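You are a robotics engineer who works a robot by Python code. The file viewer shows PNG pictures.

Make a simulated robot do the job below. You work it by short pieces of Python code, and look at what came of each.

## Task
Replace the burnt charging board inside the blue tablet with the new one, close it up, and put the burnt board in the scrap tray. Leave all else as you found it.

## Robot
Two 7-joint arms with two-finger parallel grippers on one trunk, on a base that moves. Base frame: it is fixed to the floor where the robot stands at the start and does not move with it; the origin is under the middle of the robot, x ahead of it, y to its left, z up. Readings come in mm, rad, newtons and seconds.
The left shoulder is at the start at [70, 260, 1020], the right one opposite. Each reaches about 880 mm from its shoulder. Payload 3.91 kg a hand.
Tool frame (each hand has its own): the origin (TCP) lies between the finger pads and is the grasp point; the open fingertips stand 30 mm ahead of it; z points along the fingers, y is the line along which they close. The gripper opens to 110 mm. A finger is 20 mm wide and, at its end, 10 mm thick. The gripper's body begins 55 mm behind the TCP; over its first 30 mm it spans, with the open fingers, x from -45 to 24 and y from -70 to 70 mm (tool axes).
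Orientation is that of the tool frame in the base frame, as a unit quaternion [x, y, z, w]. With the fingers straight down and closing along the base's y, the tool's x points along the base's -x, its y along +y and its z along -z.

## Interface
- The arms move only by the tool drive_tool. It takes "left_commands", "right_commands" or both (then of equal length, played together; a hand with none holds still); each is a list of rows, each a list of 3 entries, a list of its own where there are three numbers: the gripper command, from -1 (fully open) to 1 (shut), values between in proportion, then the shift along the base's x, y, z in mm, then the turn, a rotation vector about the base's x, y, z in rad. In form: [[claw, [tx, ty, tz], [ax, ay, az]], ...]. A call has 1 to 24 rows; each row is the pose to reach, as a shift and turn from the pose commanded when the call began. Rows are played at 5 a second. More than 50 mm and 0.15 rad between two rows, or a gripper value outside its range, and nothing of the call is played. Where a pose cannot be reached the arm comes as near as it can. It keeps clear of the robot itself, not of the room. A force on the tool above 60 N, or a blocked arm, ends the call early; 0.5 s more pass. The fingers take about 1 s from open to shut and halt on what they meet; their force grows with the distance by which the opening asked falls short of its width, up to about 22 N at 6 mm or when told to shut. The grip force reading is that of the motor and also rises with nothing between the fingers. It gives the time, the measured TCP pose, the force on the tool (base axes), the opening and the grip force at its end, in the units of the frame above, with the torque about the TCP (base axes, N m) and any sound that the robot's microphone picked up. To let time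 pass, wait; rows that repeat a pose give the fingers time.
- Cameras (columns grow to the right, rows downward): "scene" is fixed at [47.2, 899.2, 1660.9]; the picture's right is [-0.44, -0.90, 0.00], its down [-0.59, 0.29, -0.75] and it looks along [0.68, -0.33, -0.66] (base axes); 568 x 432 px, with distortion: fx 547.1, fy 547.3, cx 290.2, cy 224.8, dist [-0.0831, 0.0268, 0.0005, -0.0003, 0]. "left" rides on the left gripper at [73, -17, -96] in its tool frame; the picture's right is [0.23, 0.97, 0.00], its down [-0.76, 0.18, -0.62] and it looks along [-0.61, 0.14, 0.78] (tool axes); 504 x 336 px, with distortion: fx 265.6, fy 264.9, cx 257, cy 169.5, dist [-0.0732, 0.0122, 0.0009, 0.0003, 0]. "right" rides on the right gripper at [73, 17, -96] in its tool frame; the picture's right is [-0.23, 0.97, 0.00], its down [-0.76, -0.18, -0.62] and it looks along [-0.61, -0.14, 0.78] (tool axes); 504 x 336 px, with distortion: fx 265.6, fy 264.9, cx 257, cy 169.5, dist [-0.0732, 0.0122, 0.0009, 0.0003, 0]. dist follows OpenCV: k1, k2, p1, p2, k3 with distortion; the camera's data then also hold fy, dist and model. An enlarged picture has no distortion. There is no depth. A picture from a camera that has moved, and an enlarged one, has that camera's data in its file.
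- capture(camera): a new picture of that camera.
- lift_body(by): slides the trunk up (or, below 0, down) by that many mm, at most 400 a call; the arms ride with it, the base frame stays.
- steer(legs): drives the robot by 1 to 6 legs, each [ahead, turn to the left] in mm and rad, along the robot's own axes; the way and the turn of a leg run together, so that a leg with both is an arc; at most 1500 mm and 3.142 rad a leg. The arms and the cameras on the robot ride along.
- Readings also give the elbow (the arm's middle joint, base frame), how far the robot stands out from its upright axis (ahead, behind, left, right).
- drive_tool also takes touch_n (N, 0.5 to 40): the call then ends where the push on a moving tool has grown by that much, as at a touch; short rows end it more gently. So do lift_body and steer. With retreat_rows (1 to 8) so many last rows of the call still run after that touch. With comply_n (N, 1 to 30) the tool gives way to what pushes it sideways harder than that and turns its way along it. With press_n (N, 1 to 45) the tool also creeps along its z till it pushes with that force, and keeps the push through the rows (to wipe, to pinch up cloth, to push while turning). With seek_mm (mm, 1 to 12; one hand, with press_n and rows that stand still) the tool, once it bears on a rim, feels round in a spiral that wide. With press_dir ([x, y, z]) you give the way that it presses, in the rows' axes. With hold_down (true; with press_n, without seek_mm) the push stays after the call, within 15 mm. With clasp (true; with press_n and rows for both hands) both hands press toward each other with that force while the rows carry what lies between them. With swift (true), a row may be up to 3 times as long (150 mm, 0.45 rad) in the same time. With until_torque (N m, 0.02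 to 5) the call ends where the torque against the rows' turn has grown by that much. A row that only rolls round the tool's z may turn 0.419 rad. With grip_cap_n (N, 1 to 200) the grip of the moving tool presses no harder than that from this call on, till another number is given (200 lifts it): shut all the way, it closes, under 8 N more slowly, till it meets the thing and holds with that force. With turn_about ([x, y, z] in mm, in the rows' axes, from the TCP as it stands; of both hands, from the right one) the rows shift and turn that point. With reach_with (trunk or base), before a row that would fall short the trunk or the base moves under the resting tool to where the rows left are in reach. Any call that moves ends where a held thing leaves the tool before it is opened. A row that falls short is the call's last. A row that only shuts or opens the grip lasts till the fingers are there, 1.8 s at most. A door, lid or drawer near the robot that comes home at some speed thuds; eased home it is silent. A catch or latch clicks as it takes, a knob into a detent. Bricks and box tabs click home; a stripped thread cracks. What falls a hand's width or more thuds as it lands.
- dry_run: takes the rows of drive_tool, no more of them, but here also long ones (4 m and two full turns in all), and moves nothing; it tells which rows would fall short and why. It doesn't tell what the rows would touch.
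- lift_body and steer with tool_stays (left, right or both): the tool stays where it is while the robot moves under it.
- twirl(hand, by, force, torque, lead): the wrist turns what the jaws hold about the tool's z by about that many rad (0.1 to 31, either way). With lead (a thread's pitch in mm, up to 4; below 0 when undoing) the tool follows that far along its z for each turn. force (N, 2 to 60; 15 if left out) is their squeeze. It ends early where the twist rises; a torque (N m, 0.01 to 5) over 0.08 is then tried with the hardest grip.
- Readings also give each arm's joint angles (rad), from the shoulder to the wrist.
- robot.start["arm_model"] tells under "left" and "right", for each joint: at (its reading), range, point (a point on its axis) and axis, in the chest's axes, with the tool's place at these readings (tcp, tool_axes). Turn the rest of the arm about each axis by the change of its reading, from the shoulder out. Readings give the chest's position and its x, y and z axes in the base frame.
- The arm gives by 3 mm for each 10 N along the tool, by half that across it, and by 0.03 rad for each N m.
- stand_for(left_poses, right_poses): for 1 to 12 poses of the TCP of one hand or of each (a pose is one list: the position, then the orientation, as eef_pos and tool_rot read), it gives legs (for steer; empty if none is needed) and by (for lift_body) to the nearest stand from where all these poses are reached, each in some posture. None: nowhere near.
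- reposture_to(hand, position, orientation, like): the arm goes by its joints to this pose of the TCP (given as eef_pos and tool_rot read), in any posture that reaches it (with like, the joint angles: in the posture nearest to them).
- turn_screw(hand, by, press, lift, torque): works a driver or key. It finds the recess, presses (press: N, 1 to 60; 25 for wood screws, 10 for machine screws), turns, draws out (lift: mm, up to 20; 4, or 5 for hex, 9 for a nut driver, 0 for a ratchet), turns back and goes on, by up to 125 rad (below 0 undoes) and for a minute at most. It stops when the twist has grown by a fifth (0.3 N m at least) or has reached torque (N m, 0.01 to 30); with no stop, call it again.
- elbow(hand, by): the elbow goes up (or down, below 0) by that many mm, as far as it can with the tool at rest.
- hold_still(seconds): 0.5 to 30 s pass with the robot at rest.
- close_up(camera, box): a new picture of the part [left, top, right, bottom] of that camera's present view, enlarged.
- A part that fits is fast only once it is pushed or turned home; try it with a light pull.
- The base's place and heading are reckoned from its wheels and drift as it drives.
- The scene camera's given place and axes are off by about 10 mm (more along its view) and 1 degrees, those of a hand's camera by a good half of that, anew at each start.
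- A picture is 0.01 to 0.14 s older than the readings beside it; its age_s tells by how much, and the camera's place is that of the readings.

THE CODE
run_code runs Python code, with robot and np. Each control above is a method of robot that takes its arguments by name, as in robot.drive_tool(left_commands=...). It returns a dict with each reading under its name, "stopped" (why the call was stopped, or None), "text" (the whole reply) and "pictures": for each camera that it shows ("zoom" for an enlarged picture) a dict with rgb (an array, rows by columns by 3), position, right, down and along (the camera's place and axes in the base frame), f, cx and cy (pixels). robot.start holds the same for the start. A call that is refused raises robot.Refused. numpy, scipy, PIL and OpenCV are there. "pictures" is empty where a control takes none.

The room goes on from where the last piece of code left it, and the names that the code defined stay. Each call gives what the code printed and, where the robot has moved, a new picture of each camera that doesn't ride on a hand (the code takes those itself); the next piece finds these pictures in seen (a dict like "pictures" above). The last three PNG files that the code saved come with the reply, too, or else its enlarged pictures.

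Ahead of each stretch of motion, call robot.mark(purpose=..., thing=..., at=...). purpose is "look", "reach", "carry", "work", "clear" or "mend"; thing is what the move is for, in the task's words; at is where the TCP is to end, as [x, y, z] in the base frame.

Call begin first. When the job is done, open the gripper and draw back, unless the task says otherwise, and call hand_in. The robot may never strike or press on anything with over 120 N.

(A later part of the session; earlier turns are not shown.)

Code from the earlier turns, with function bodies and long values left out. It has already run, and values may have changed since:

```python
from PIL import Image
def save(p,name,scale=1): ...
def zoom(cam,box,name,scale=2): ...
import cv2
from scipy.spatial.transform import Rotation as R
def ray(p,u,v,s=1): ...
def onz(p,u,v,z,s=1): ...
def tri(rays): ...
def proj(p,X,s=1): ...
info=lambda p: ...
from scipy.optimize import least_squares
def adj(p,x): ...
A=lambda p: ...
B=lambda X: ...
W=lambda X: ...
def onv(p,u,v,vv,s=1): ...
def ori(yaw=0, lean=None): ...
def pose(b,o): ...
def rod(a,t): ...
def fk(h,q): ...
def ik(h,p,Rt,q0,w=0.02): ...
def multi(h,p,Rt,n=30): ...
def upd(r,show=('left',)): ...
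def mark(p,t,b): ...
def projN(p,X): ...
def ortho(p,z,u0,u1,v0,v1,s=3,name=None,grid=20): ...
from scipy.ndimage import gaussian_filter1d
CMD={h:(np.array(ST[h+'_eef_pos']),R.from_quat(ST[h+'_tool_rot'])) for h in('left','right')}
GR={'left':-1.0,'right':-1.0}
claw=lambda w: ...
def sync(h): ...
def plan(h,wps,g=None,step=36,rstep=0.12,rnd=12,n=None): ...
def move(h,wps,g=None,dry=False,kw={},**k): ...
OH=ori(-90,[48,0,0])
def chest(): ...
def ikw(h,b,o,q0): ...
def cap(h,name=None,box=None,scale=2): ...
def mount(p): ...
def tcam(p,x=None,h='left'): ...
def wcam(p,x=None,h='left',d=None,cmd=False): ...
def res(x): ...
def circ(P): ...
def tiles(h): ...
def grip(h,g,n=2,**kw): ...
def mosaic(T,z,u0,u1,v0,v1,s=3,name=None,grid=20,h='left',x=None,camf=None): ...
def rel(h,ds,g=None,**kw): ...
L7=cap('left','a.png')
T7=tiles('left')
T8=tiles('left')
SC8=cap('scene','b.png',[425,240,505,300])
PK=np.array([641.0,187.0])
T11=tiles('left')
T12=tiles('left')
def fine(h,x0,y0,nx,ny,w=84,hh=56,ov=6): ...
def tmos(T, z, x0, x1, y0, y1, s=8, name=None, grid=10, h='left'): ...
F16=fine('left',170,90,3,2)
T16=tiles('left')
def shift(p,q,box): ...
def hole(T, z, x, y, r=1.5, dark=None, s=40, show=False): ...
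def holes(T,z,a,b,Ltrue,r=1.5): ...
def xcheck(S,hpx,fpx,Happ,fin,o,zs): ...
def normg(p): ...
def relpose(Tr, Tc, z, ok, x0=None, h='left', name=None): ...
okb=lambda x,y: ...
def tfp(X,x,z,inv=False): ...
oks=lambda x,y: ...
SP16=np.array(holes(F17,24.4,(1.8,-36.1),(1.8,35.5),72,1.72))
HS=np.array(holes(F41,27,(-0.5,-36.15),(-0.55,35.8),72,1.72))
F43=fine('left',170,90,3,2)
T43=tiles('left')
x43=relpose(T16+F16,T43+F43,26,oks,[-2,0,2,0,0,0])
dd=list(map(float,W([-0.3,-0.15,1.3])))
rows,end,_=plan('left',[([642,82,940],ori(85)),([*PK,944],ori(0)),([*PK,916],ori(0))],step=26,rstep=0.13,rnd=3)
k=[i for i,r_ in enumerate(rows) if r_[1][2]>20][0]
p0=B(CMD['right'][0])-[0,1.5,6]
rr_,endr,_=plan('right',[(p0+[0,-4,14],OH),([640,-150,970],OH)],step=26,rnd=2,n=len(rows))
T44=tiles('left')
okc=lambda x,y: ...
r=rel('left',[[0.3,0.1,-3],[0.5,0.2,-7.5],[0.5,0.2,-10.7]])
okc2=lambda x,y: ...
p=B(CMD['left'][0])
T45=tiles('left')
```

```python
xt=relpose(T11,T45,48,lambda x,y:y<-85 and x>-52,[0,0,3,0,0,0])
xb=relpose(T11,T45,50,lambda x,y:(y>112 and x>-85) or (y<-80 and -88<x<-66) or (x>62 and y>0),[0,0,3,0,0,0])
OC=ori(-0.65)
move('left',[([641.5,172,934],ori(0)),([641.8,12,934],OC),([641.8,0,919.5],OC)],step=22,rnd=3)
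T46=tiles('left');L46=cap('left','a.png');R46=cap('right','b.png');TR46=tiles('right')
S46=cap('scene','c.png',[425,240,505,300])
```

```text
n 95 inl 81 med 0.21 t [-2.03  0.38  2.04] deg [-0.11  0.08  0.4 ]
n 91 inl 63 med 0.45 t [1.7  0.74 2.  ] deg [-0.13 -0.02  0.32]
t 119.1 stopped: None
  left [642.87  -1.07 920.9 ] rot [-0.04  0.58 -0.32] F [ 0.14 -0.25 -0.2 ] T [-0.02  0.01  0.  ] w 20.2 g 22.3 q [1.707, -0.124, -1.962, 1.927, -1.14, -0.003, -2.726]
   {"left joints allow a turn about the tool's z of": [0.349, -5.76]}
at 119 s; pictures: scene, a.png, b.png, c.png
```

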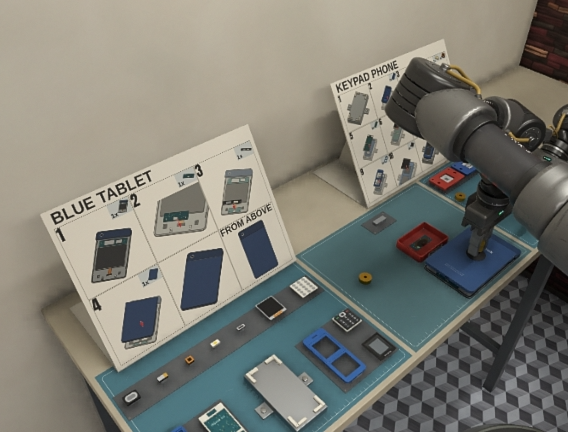

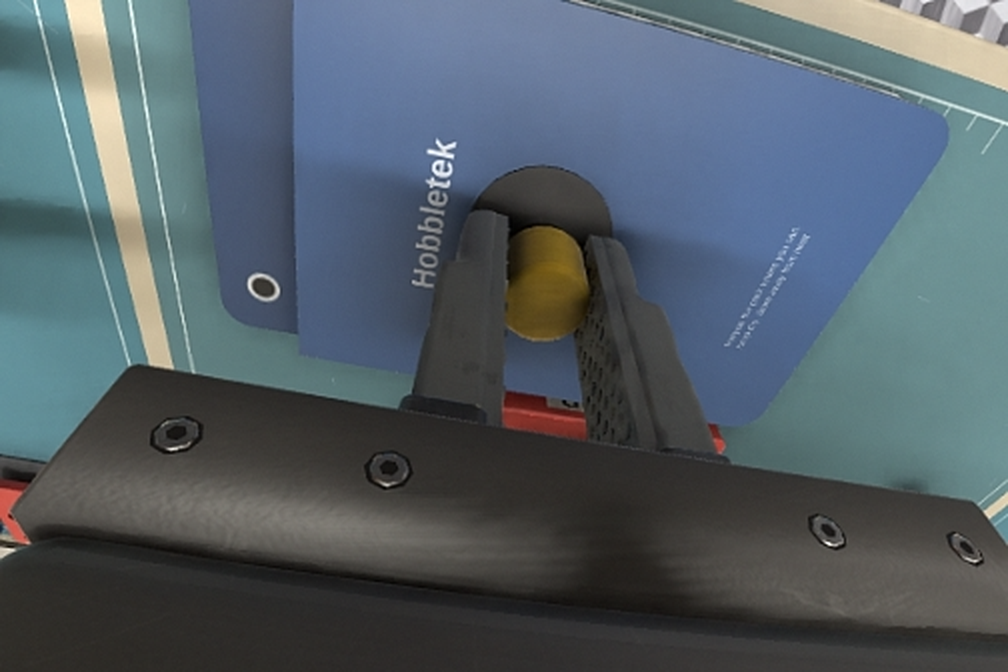

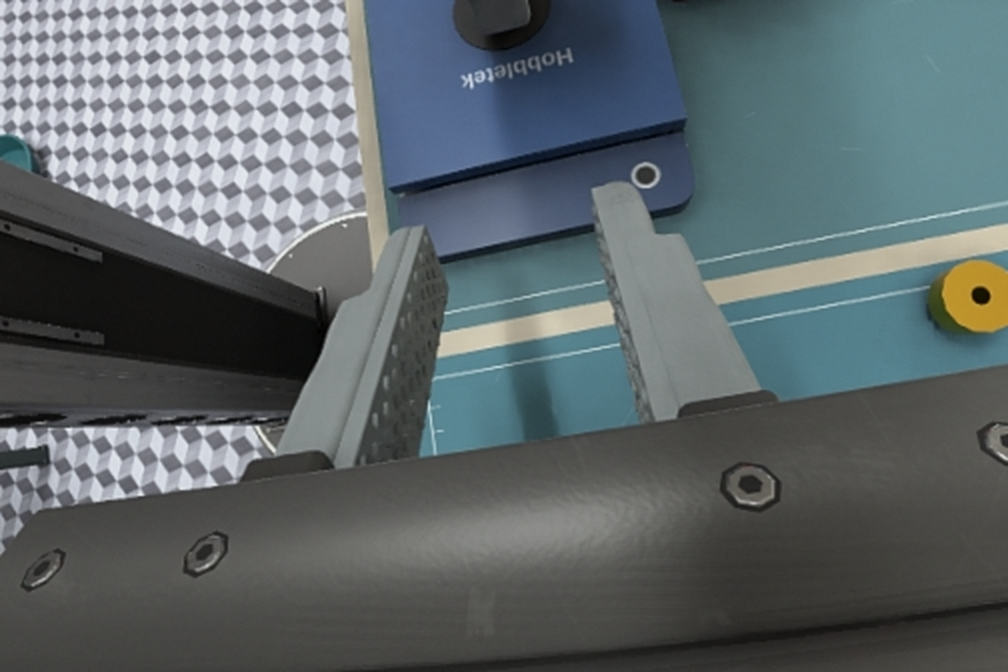

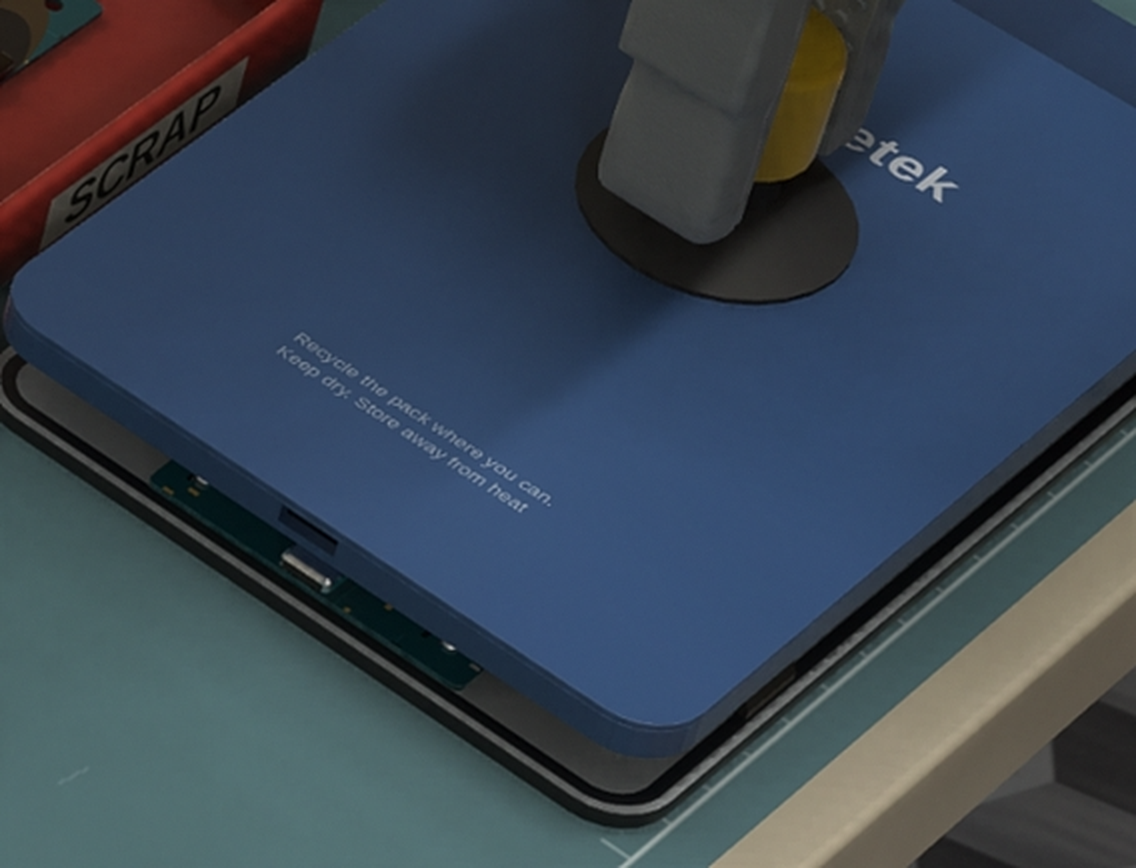

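```python
def edge(T,z,p0,p1,wd=2.0,n=25):
    p0=np.array(p0,float);p1=np.array(p1,float);t=(p1-p0)/np.linalg.norm(p1-p0);nn=np.array([-t[1],t[0]]);P=[]
    for s_ in np.linspace(0,1,n):
        c=p0+(p1-p0)*s_;best=max(T,key=lambda p:min(min(proj(tcam(p),[*c,z])),min(np.array(p['rgb'].shape[1::-1])-proj(tcam(p),[*c,z]))))
        rs=np.arange(-wd,wd,0.03);XY=c+np.linspace(-1,1,9)[:,None,None]*t+rs[None,:,None]*nn
        a,b=projN(tcam(best),np.concatenate([XY,np.full(XY.shape[:2]+(1,),z)],-1));v=cv2.remap(best['rgb'].astype('f4'),a.astype('f4'),b.astype('f4'),cv2.INTER_CUBIC,borderMode=cv2.BORDER_REPLICATE).mean(0)
        P.append(c+rs[np.linalg.norm(gaussian_filter1d(v,4,axis=0,order=1),axis=1).argmax()]*nn)
    P=np.array(P);s_=(P-p0)@t;o=(P-p0)@nn;so=least_squares(lambda k:k[0]+k[1]*s_-o,[np.median(o),0],loss='cauchy',f_scale=0.05)
    L_=np.linalg.norm(p1-p0);return np.array([p0+so.x[0]*nn,p1+(so.x[0]+so.x[1]*L_)*nn]),np.median(np.abs(so.fun))
ZC=40.1
ref=T7
l0=onz(tcam(L7),250,301,ZC,2);LN0=hole(ref,ZC,l0[0],l0[1],5.5);E0=edge(ref,ZC,(30,-99),(-40,-98.5));C0=edge(ref,ZC,(45,98.5),(-40,99.5),3)
print(LN0,E0,C0)
def covererr(T,L,lpx,h):
    xc=relpose(ref,T,ZC,lambda x,y:(-30<x<30) and ((-36<y<-24 and x>5) or 65<y<82))
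    l=onz(tcam(L),*lpx,ZC+h,2);LN=hole(T,ZC+h,l[0],l[1],5.5);E=edge(T,ZC+h,(30,-99),(-40,-98.5),3);Cc=edge(T,ZC+xc[2],(45,98.5),(-40,99.5),3)
    ang=lambda E:np.arctan2(E[0][0,1]-E[0][1,1],E[0][0,0]-E[0][1,0])
    yt=ang(E)-ang(E0);yc=ang(Cc)-ang(C0)
    ct=LN[:2]-R.from_euler('z',yt).apply([*LN0[:2],0])[:2]
    print('h',h,'lens',LN,'edge',E[0].ravel(),'yaw tablet',np.degrees(yt).round(2),'cover',np.degrees(yc).round(2),'centre err',ct-xc[:2]);return ct-xc[:2],yt-yc
for h in(9.5,10.5,11.5):covererr(T46,L46,(263,288),h)
xw=relpose(T8,T46,50,lambda x,y:(y>112 and x>-85) or (y<-108 and -20<x<2) or (x>63 and y>0),[0,0,10,0,0,0])
sh=shift(SC8,S46,(130,192,278,292));print(sh)
X0=onz(A(S46),410,480,868,2);J=np.array([proj(A(S46),X0+W(e))-proj(A(S46),X0) for e in np.eye(3)]).T;print(J)
sf=shift(SC8,S46,(270,404,360,425));print('frame',sf)
```

```text
[-42.16 -83.69   5.42] (array([[ 30.  , -99.33],
       [-40.  , -98.64]]), np.float64(0.019696617975210745)) (array([[ 45.01,  99.16],
       [-39.99, 100.57]]), np.float64(0.01367263182666012))
n 55 inl 55 med 0.03 t [-0.24  0.03 -0.49] deg [ 0.34 -0.35 -0.13]
h 9.5 lens [-42.73 -83.02   5.47] edge [ 30.   -98.67 -40.   -97.89] yaw tablet -0.07 cover -0.42 centre err [-0.24  0.59]
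n 55 inl 55 med 0.03 t [-0.24  0.03 -0.49] deg [ 0.34 -0.35 -0.13]
h 10.5 lens [-43.49 -83.43   5.51] edge [ 30.   -99.19 -40.   -98.41] yaw tablet -0.07 cover -0.42 centre err [-0.99  0.18]
n 55 inl 55 med 0.03 t [-0.24  0.03 -0.49] deg [ 0.34 -0.35 -0.13]
h 11.5 lens [-44.25 -83.84   5.54] edge [ 29.99 -99.71 -40.   -98.92] yaw tablet -0.08 cover -0.42 centre err [-1.74 -0.23]
n 16 inl 4 med 2.9 t [ 5.77 -4.59 21.75] deg [ 2.41 21.52  0.13]
(array([  4.77, -30.15]), 0.9941117081210767)
[[-2.78 -1.99  0.71]
 [-1.83  1.57 -2.33]]
frame (array([-1.37, -0.02]), 0.8318125465978633)
at 119 s; pictures: none, as the robot has not moved
```

```python
r=rel('left',[[0.2,0.6,-0.7],[0.3,0.85,-1.8],[0.3,0.85,-3.4],[0.3,0.85,-4.8],[0.3,0.85,-5.5]])
T47=tiles('left');L47=cap('left','a.png');R47=cap('right','b.png',[175,20,365,146])
S47=cap('scene','c.png',[425,240,505,300])
def lenspx(L,guess):
    g=cv2.cvtColor(L['rgb'],cv2.COLOR_RGB2GRAY).astype(float);x,y=int(guess[0]/2),int(guess[1]/2);w=g[y-13:y+14,x-13:x+14]
    k=w>(np.median(w)+w.max())/2;ys,xs=np.nonzero(k);c,_=circ(np.c_[xs,ys]);return ((c[0]+x-13+.5)*2-.5,(c[1]+y-13+.5)*2-.5)
lp=lenspx(L47,(255,296));print(lp)
for h in(3.5,4.5,5.5):covererr(T47,L47,lp,h)
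print(shift(SC8,S47,(130,192,278,292)))
```

```text
t 120.2 stopped: None
  left [642.49  -0.96 916.6 ] rot [ 0.09  0.68 -0.32] F [ 0.11 -0.34 -1.4 ] T [ 0.02  0.   -0.01] w 20.2 g 22.1 q [1.695, -0.124, -1.97, 1.922, -1.136, -0.014, -2.731]
   {"left joints allow a turn about the tool's z of": [0.349, -5.76]}
(np.float64(253.47543617523002), np.float64(296.69383111987))
n 55 inl 55 med 0.03 t [-0.24  0.02 -0.49] deg [ 0.35 -0.35 -0.14]
h 3.5 lens [-42.82 -83.87   5.46] edge [ 30.   -99.42 -40.   -98.71] yaw tablet -0.02 cover -0.43 centre err [-0.4  -0.22]
n 55 inl 55 med 0.03 t [-0.24  0.02 -0.49] deg [ 0.35 -0.35 -0.14]
h 4.5 lens [-43.61 -84.31   5.5 ] edge [ 29.99 -99.96 -40.01 -99.25] yaw tablet -0.02 cover -0.43 centre err [-1.18 -0.66]
n 55 inl 55 med 0.03 t [-0.24  0.02 -0.49] deg [ 0.35 -0.35 -0.14]
h 5.5 lens [-44.39 -84.74   5.54] edge [  29.99 -100.51  -40.01  -99.8 ] yaw tablet -0.02 cover -0.43 centre err [-1.97 -1.09]
(array([ -0.76, -15.1 ]), 0.9951202465288894)
at 120 s; pictures: scene, a.png, b.png, c.png
```

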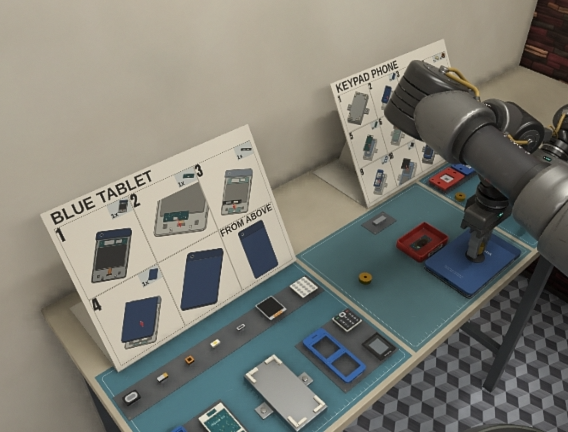

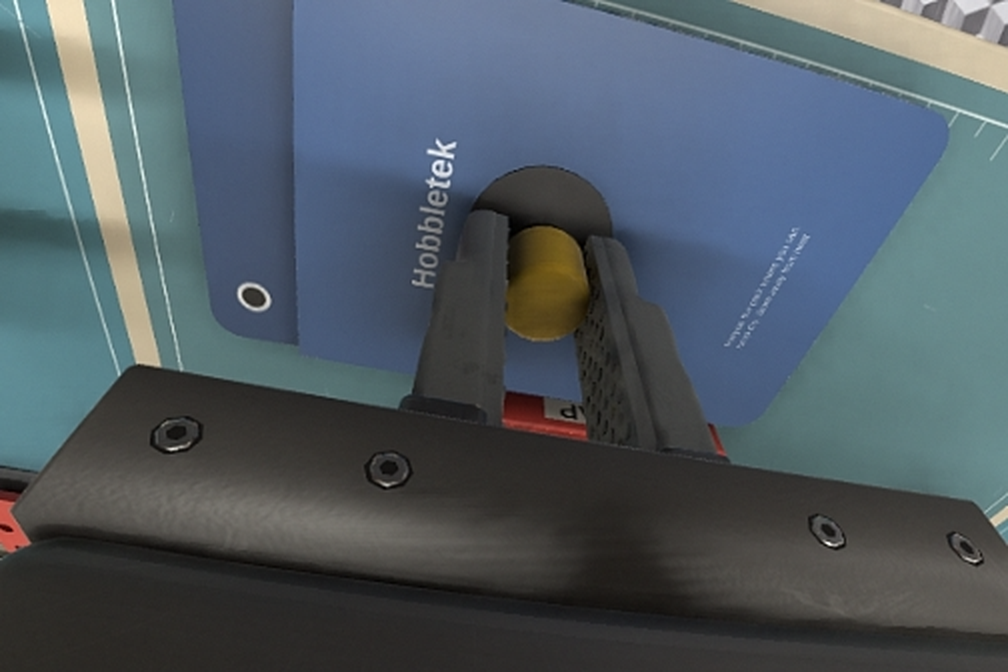

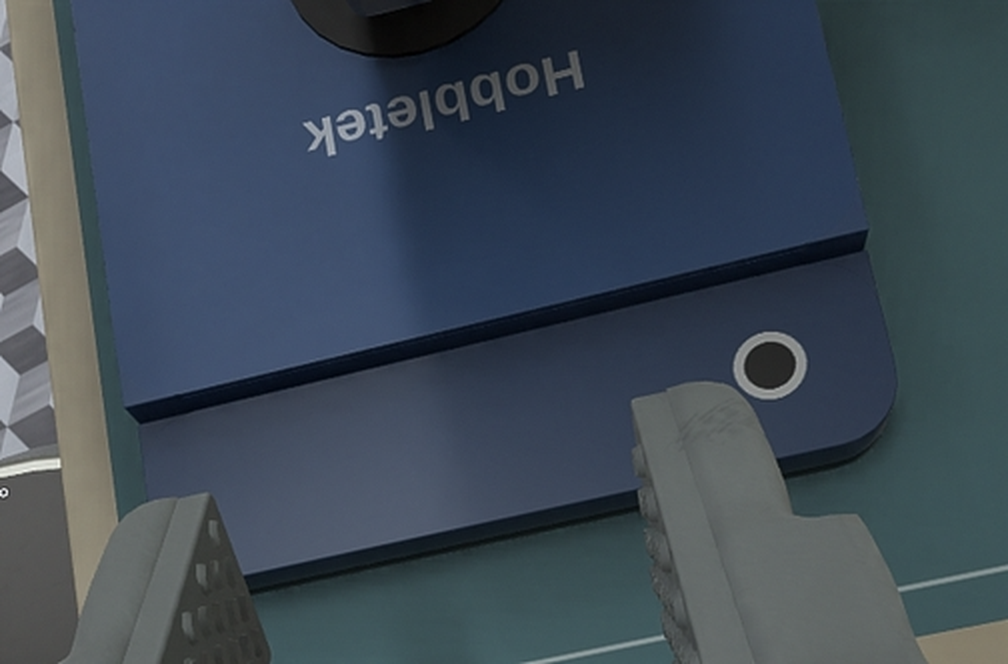

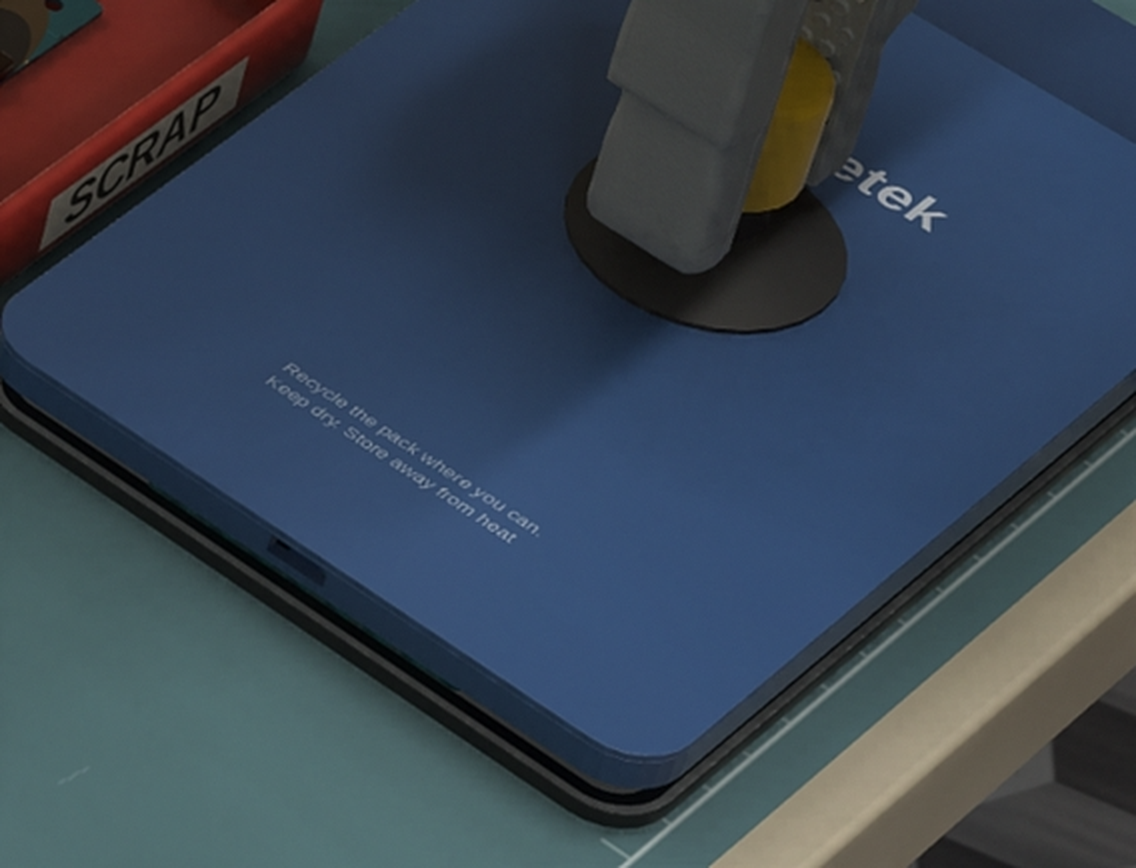

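```python
mark('work','tablet cover (press it home)',[642.3,0.8,910])
r=rel('left',[[0.25,-0.1,z] for z in(-0.8,-1.9,-3,-4.1,-5.2,-6.3,-7.4,-8.4)])
T48=tiles('left');L48=cap('left','a.png');R48=cap('right','b.png',[175,20,365,146])
S48=cap('scene','c.png',[425,240,505,300])
print(shift(SC8,S48,(130,192,278,292)))
```

```text
t 121.9 stopped: None
  left [644.31   0.71 910.7 ] rot [-0.02  0.7  -0.44] F [-1.52 -0.61  9.3 ] T [-0.    0.03  0.  ] w 20.2 g 21.8 q [1.684, -0.124, -1.979, 1.911, -1.131, -0.021, -2.744]
   {"left joints allow a turn about the tool's z of": [0.349, -5.76]}
(array([-6.72, -3.11]), 0.9908316188839219)
at 122 s; pictures: scene, a.png, b.png, c.png
```

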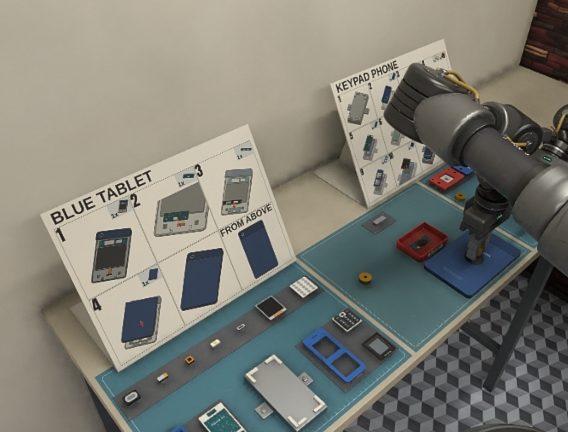

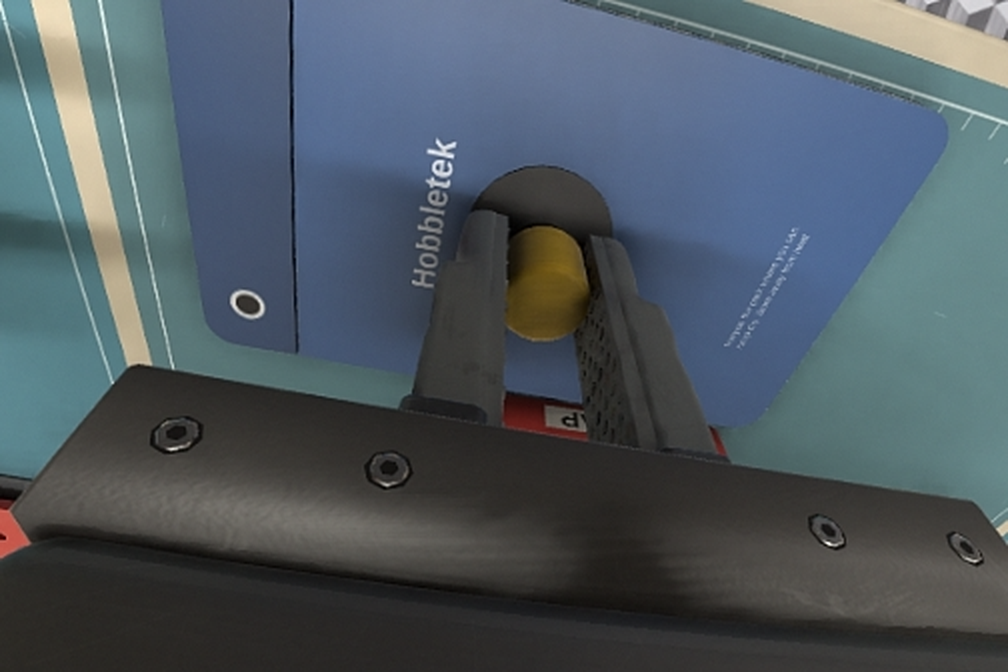

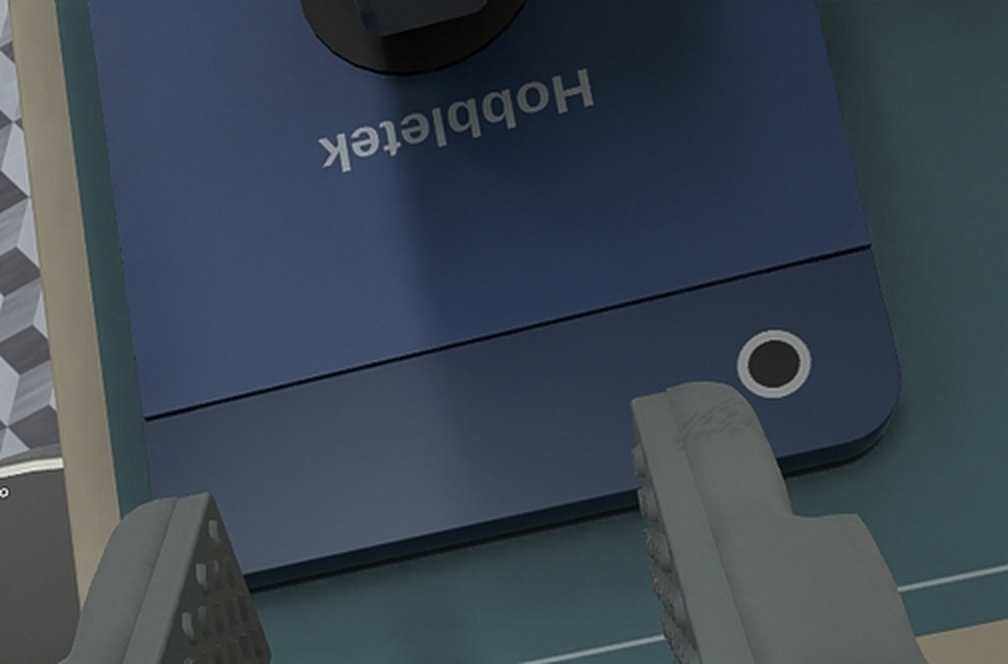

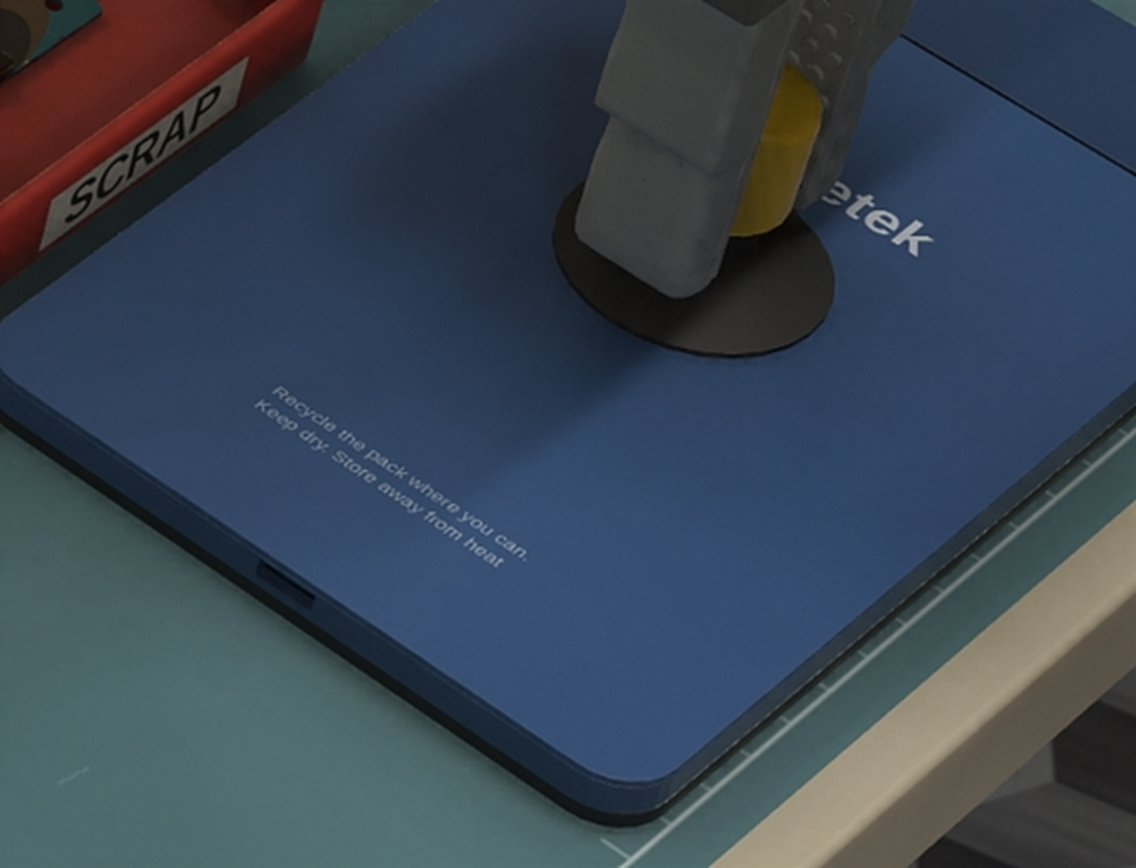

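```python
r=rel('left',[[-0.15,-0.4,-0.3],[-0.25,-0.6,-1.0],[-0.3,-0.6,-1.8],[-0.3,-0.6,-2.6],[-0.3,-0.6,-3.2]])
T49=tiles('left');L49=cap('left','a.png');R49=cap('right','b.png',[175,20,365,146])
S49=cap('scene','c.png',[425,240,505,300])
print(shift(SC8,S49,(130,192,278,292)))
```

```text
t 123.0 stopped: None
  left [644.16   0.55 910.6 ] rot [ 0.05  0.34 -0.44] F [ 0.02  3.01 20.5 ] T [ 0.12 -0.01 -0.01] w 20.2 g 22.6 q [1.684, -0.127, -1.981, 1.909, -1.133, -0.023, -2.742]
   {"left joints allow a turn about the tool's z of": [0.349, -5.76]}
(array([-6.72, -3.07]), 0.9902742980967636)
at 123 s; pictures: scene, a.png, b.png, c.png
```

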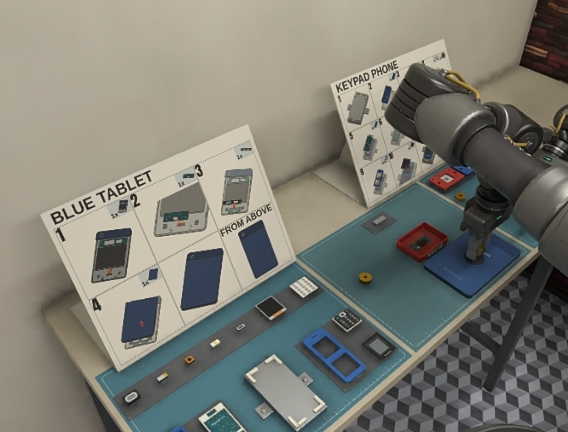

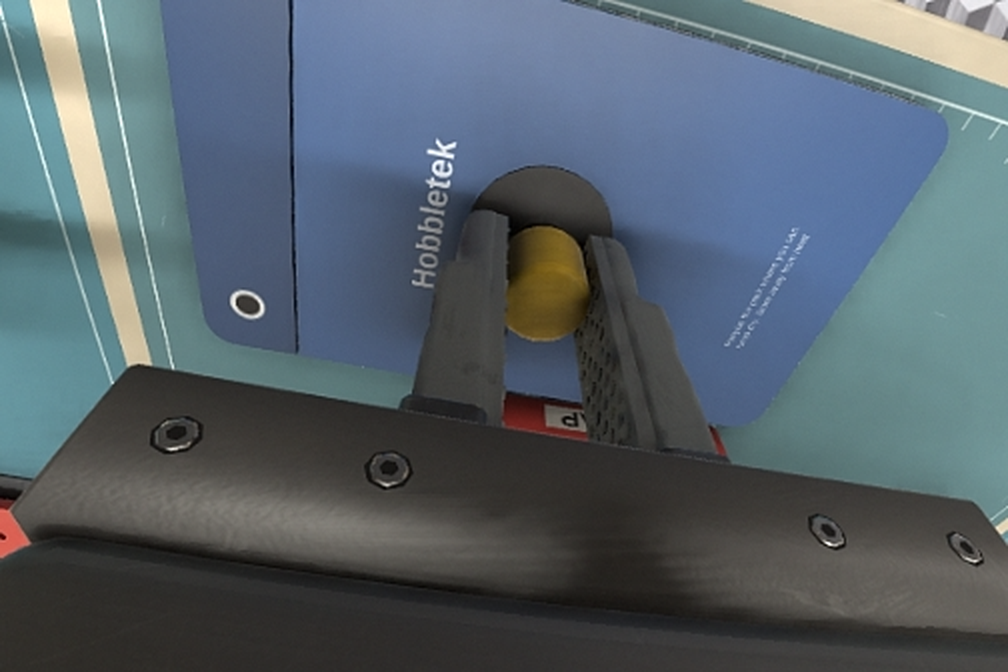

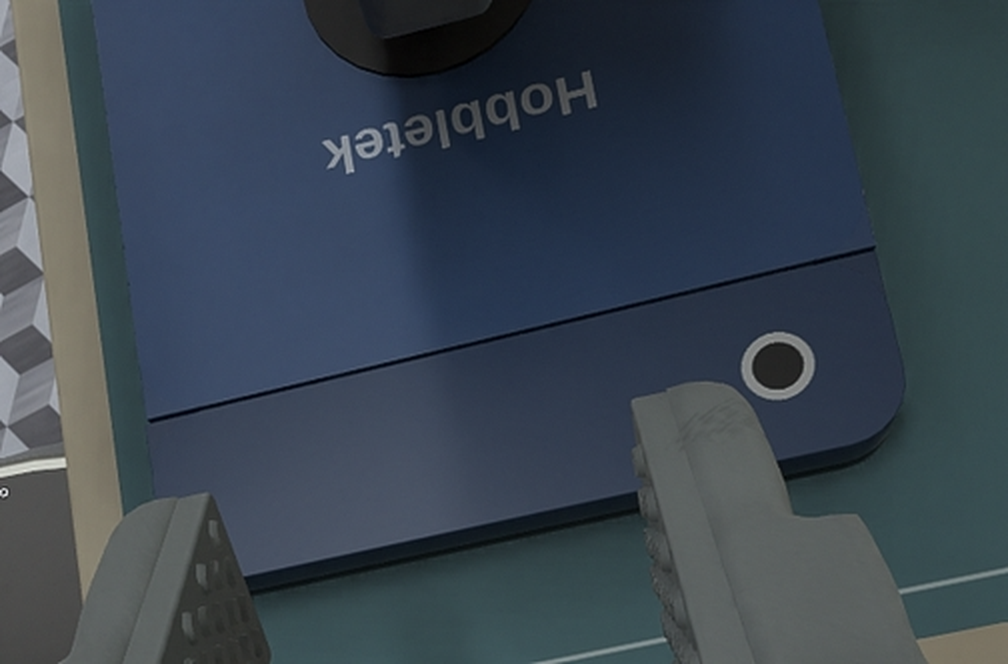

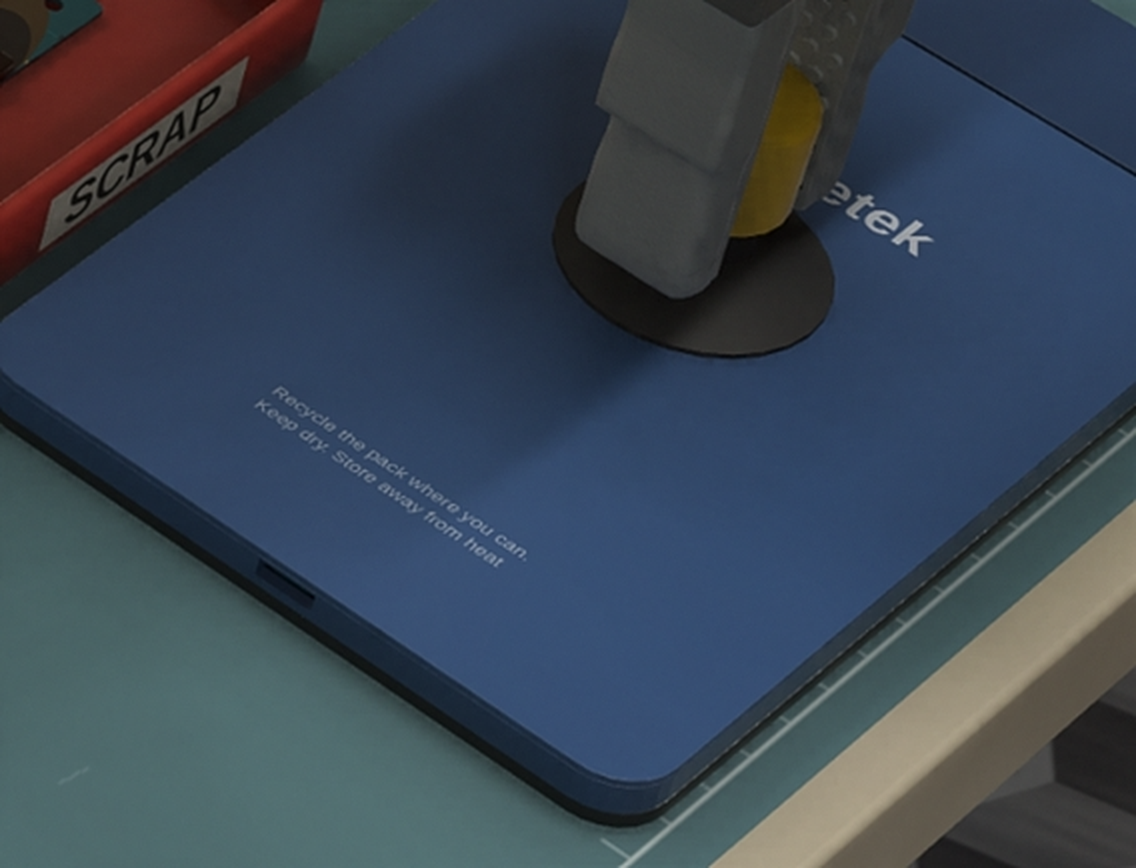

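```python
_,a=tmos(T7,40.1,-66,-30,-92,-60,16,None,5);_,b=tmos(T49,39.6,-66,-30,-92,-60,16,None,5)
_,a2=tmos(T7,40.1,15,40,-92,-60,16,None,5);_,b2=tmos(T49,39.6,15,40,-92,-60,16,None,5)
Image.fromarray(np.clip(np.vstack([np.hstack([a2,b2]),np.hstack([a,b])])*1.5,0,255).astype('u1')).save('a.png')
lp=lenspx(L49,(247,303))
for h in(-1,-0.5):covererr(T49,L49,lp,h)
p=cap('scene',None,[455,275,495,303]);Image.fromarray(np.clip(p['rgb']*2.0,0,255).astype('u1')).resize((1136,864),Image.LANCZOS).save('b.png')
p=cap('left',None,[380,0,490,80]);save(p,'c.png',2)
```

```text
n 55 inl 55 med 0.03 t [-0.24  0.03 -0.52] deg [ 0.45 -0.41 -0.1 ]
h -1 lens [-42.74 -84.15   5.48] edge [ 29.99 -99.88 -40.   -99.03] yaw tablet -0.13 cover -0.46 centre err [-0.15 -0.59]
n 55 inl 55 med 0.03 t [-0.24  0.03 -0.52] deg [ 0.45 -0.41 -0.1 ]
h -0.5 lens [-43.14 -84.38   5.49] edge [  29.99 -100.16  -40.01  -99.31] yaw tablet -0.12 cover -0.46 centre err [-0.56 -0.81]
at 123 s; pictures: a.png, b.png, c.png
```

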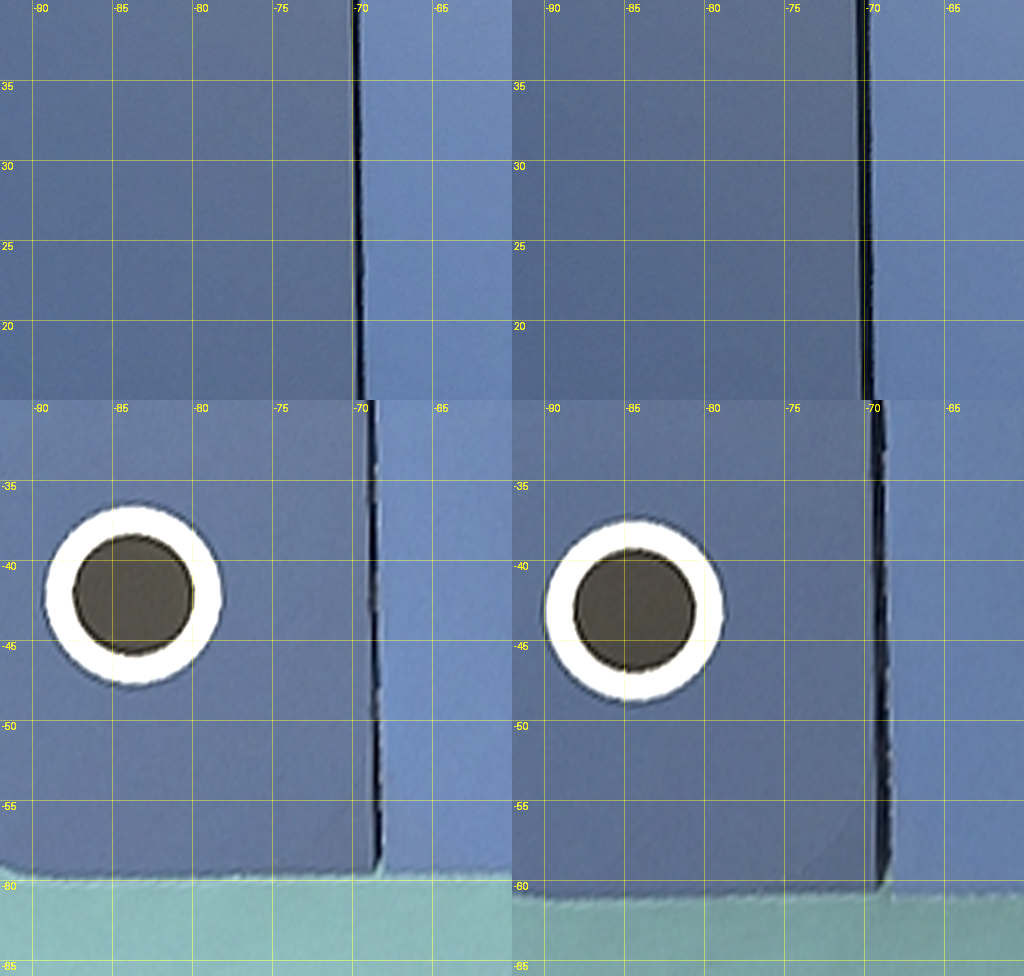

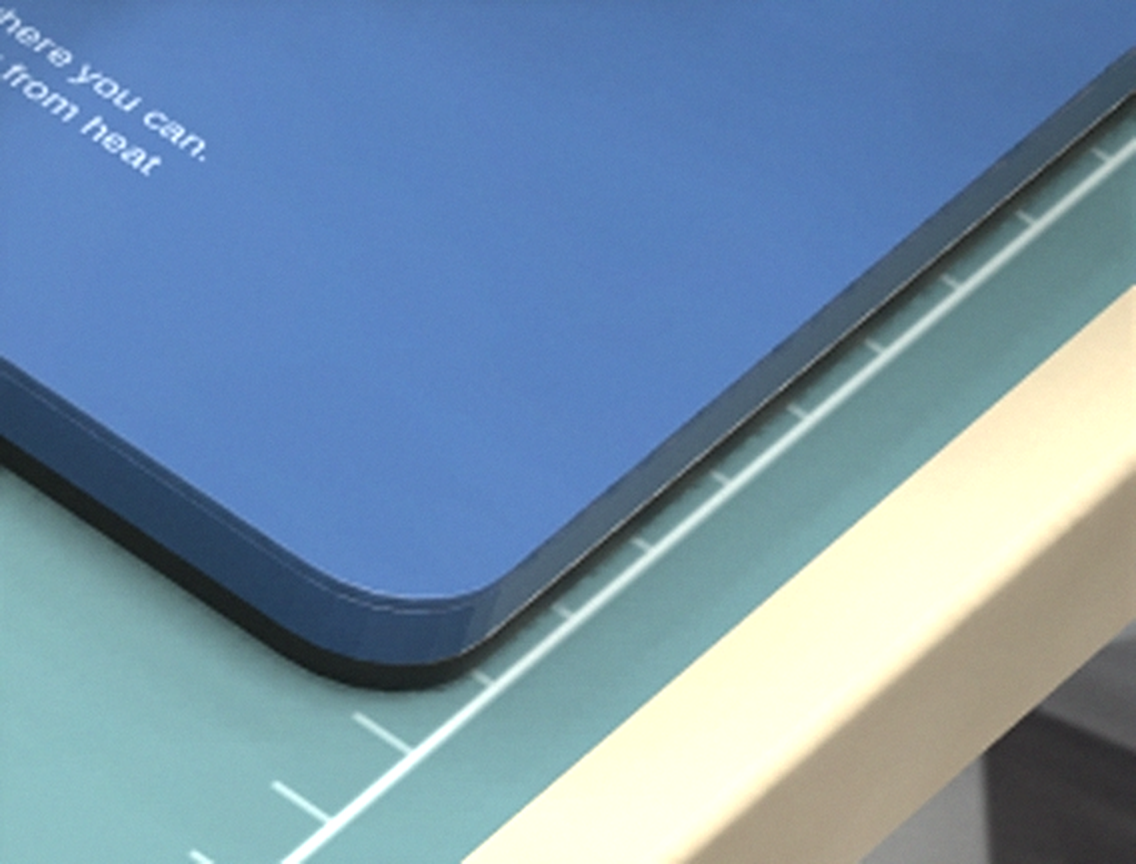

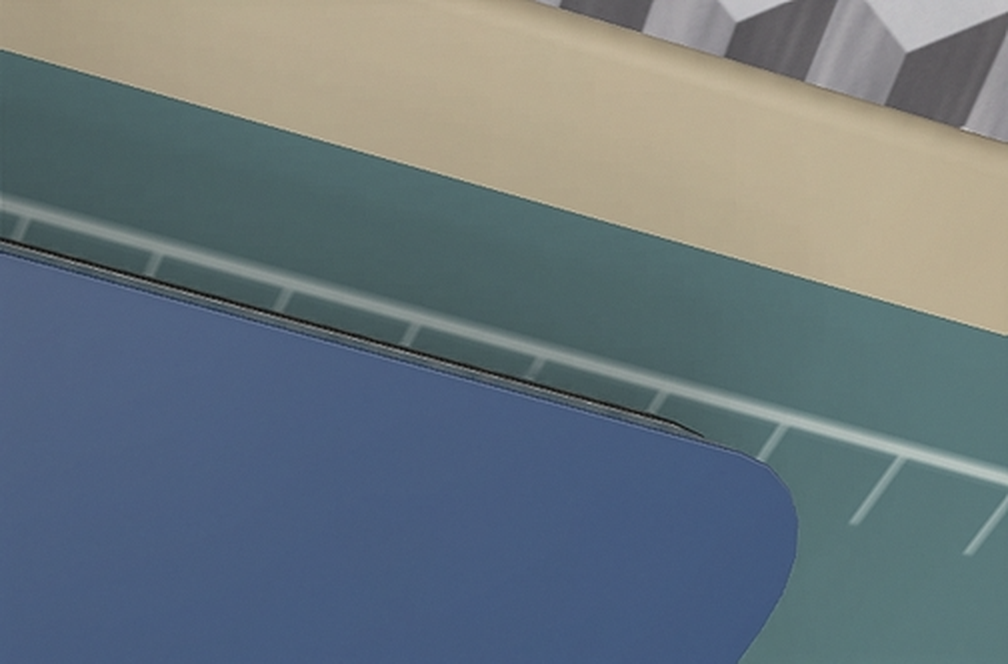

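```python
r=rel('left',[[0,0,-0.7],[0,0,-1.5],[0,0,-2.3],[0,0,-3.0],[0,0,-3.6]])
L50=cap('left','a.png');S50=cap('scene','c.png',[425,240,505,300])
print(shift(SC8,S50,(130,192,278,292)))
```

```text
t 124.1 stopped: None
  left [644.13   0.45 910.5 ] rot [ 0.05  0.34 -0.44] F [ 0.17  1.72 27.  ] T [ 0.04  0.06 -0.03] w 20.2 g 22.0 q [1.682, -0.127, -1.981, 1.908, -1.133, -0.024, -2.745]
   {"left joints allow a turn about the tool's z of": [0.349, -5.76]}
(array([-6.58, -3.11]), 0.9895310284110092)
at 124 s; pictures: scene, a.png, c.png
```

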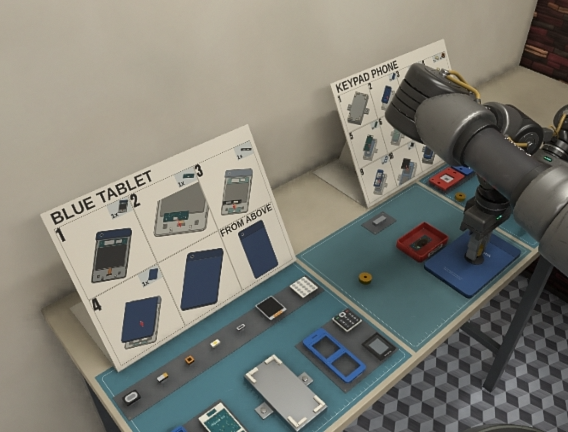

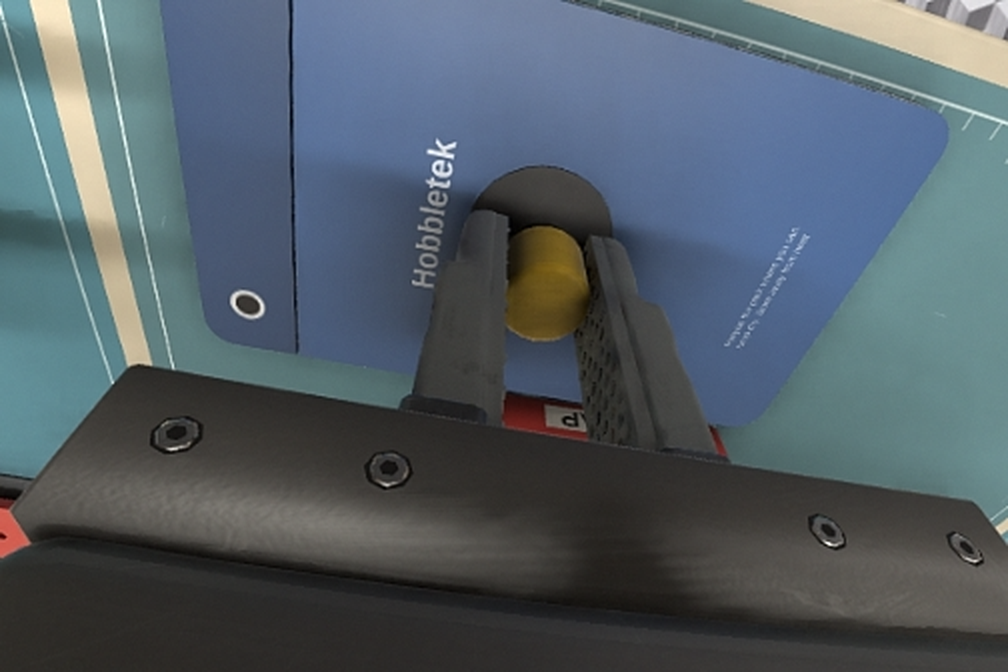

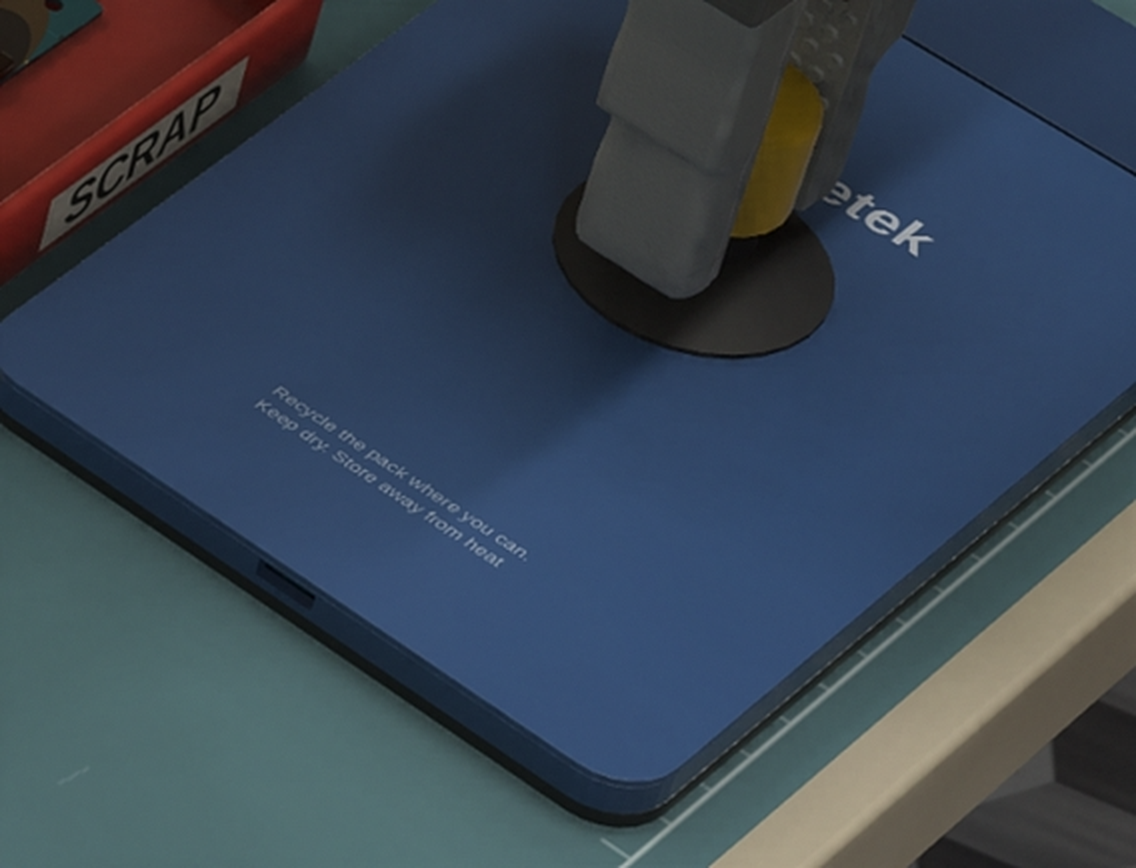

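```python
r=rel('left',[[0,0,2],[0,0,4.5],[0,0,7],[0,0,8.5],[0,0,9.6],[0,0,10.5],[0,0,11],[0,0,11],[0,0,11]])
T51=tiles('left');L51=cap('left','a.png');S51=cap('scene','c.png',[425,240,505,300]);R51=cap('right','b.png',[175,20,365,146])
print(shift(SC8,S51,(130,192,278,292)))
lp=lenspx(L51,(249,301))
for h in(0,0.5,1):covererr(T51,L51,lp,h)
```

```text
t 126.0 stopped: None
  left [642.53  -1.18 911.5 ] rot [ 0.19  0.55 -0.44] F [ 0.21 -0.37  0.7 ] T [ 0.02  0.   -0.01] w 20.2 g 22.0 q [1.686, -0.127, -1.977, 1.913, -1.134, -0.019, -2.738]
   {'left_mean force': [-0.37, 0.67, -0.19], 'right_mean force': [0.49, 0.21, -0.19], "left joints allow a turn about the tool's z of": [0.349, -5.76]}
(array([-3.11, -6.88]), 0.9917943063274027)
n 55 inl 55 med 0.03 t [-0.23  0.02 -0.49] deg [ 0.42 -0.5  -0.11]
h 0 lens [-42.98 -83.38   5.48] edge [ 30.   -99.   -40.   -98.23] yaw tablet -0.06 cover -0.54 centre err [-0.5   0.24]
n 55 inl 55 med 0.03 t [-0.23  0.02 -0.49] deg [ 0.42 -0.5  -0.11]
h 0.5 lens [-43.39 -83.6    5.5 ] edge [ 30.   -99.28 -40.   -98.51] yaw tablet -0.07 cover -0.54 centre err [-0.91  0.01]
n 55 inl 55 med 0.03 t [-0.23  0.02 -0.49] deg [ 0.42 -0.5  -0.11]
h 1 lens [-43.79 -83.82   5.52] edge [ 30.   -99.56 -40.   -98.79] yaw tablet -0.06 cover -0.54 centre err [-1.31 -0.2 ]
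at 126 s; pictures: scene, a.png, c.png, b.png
```

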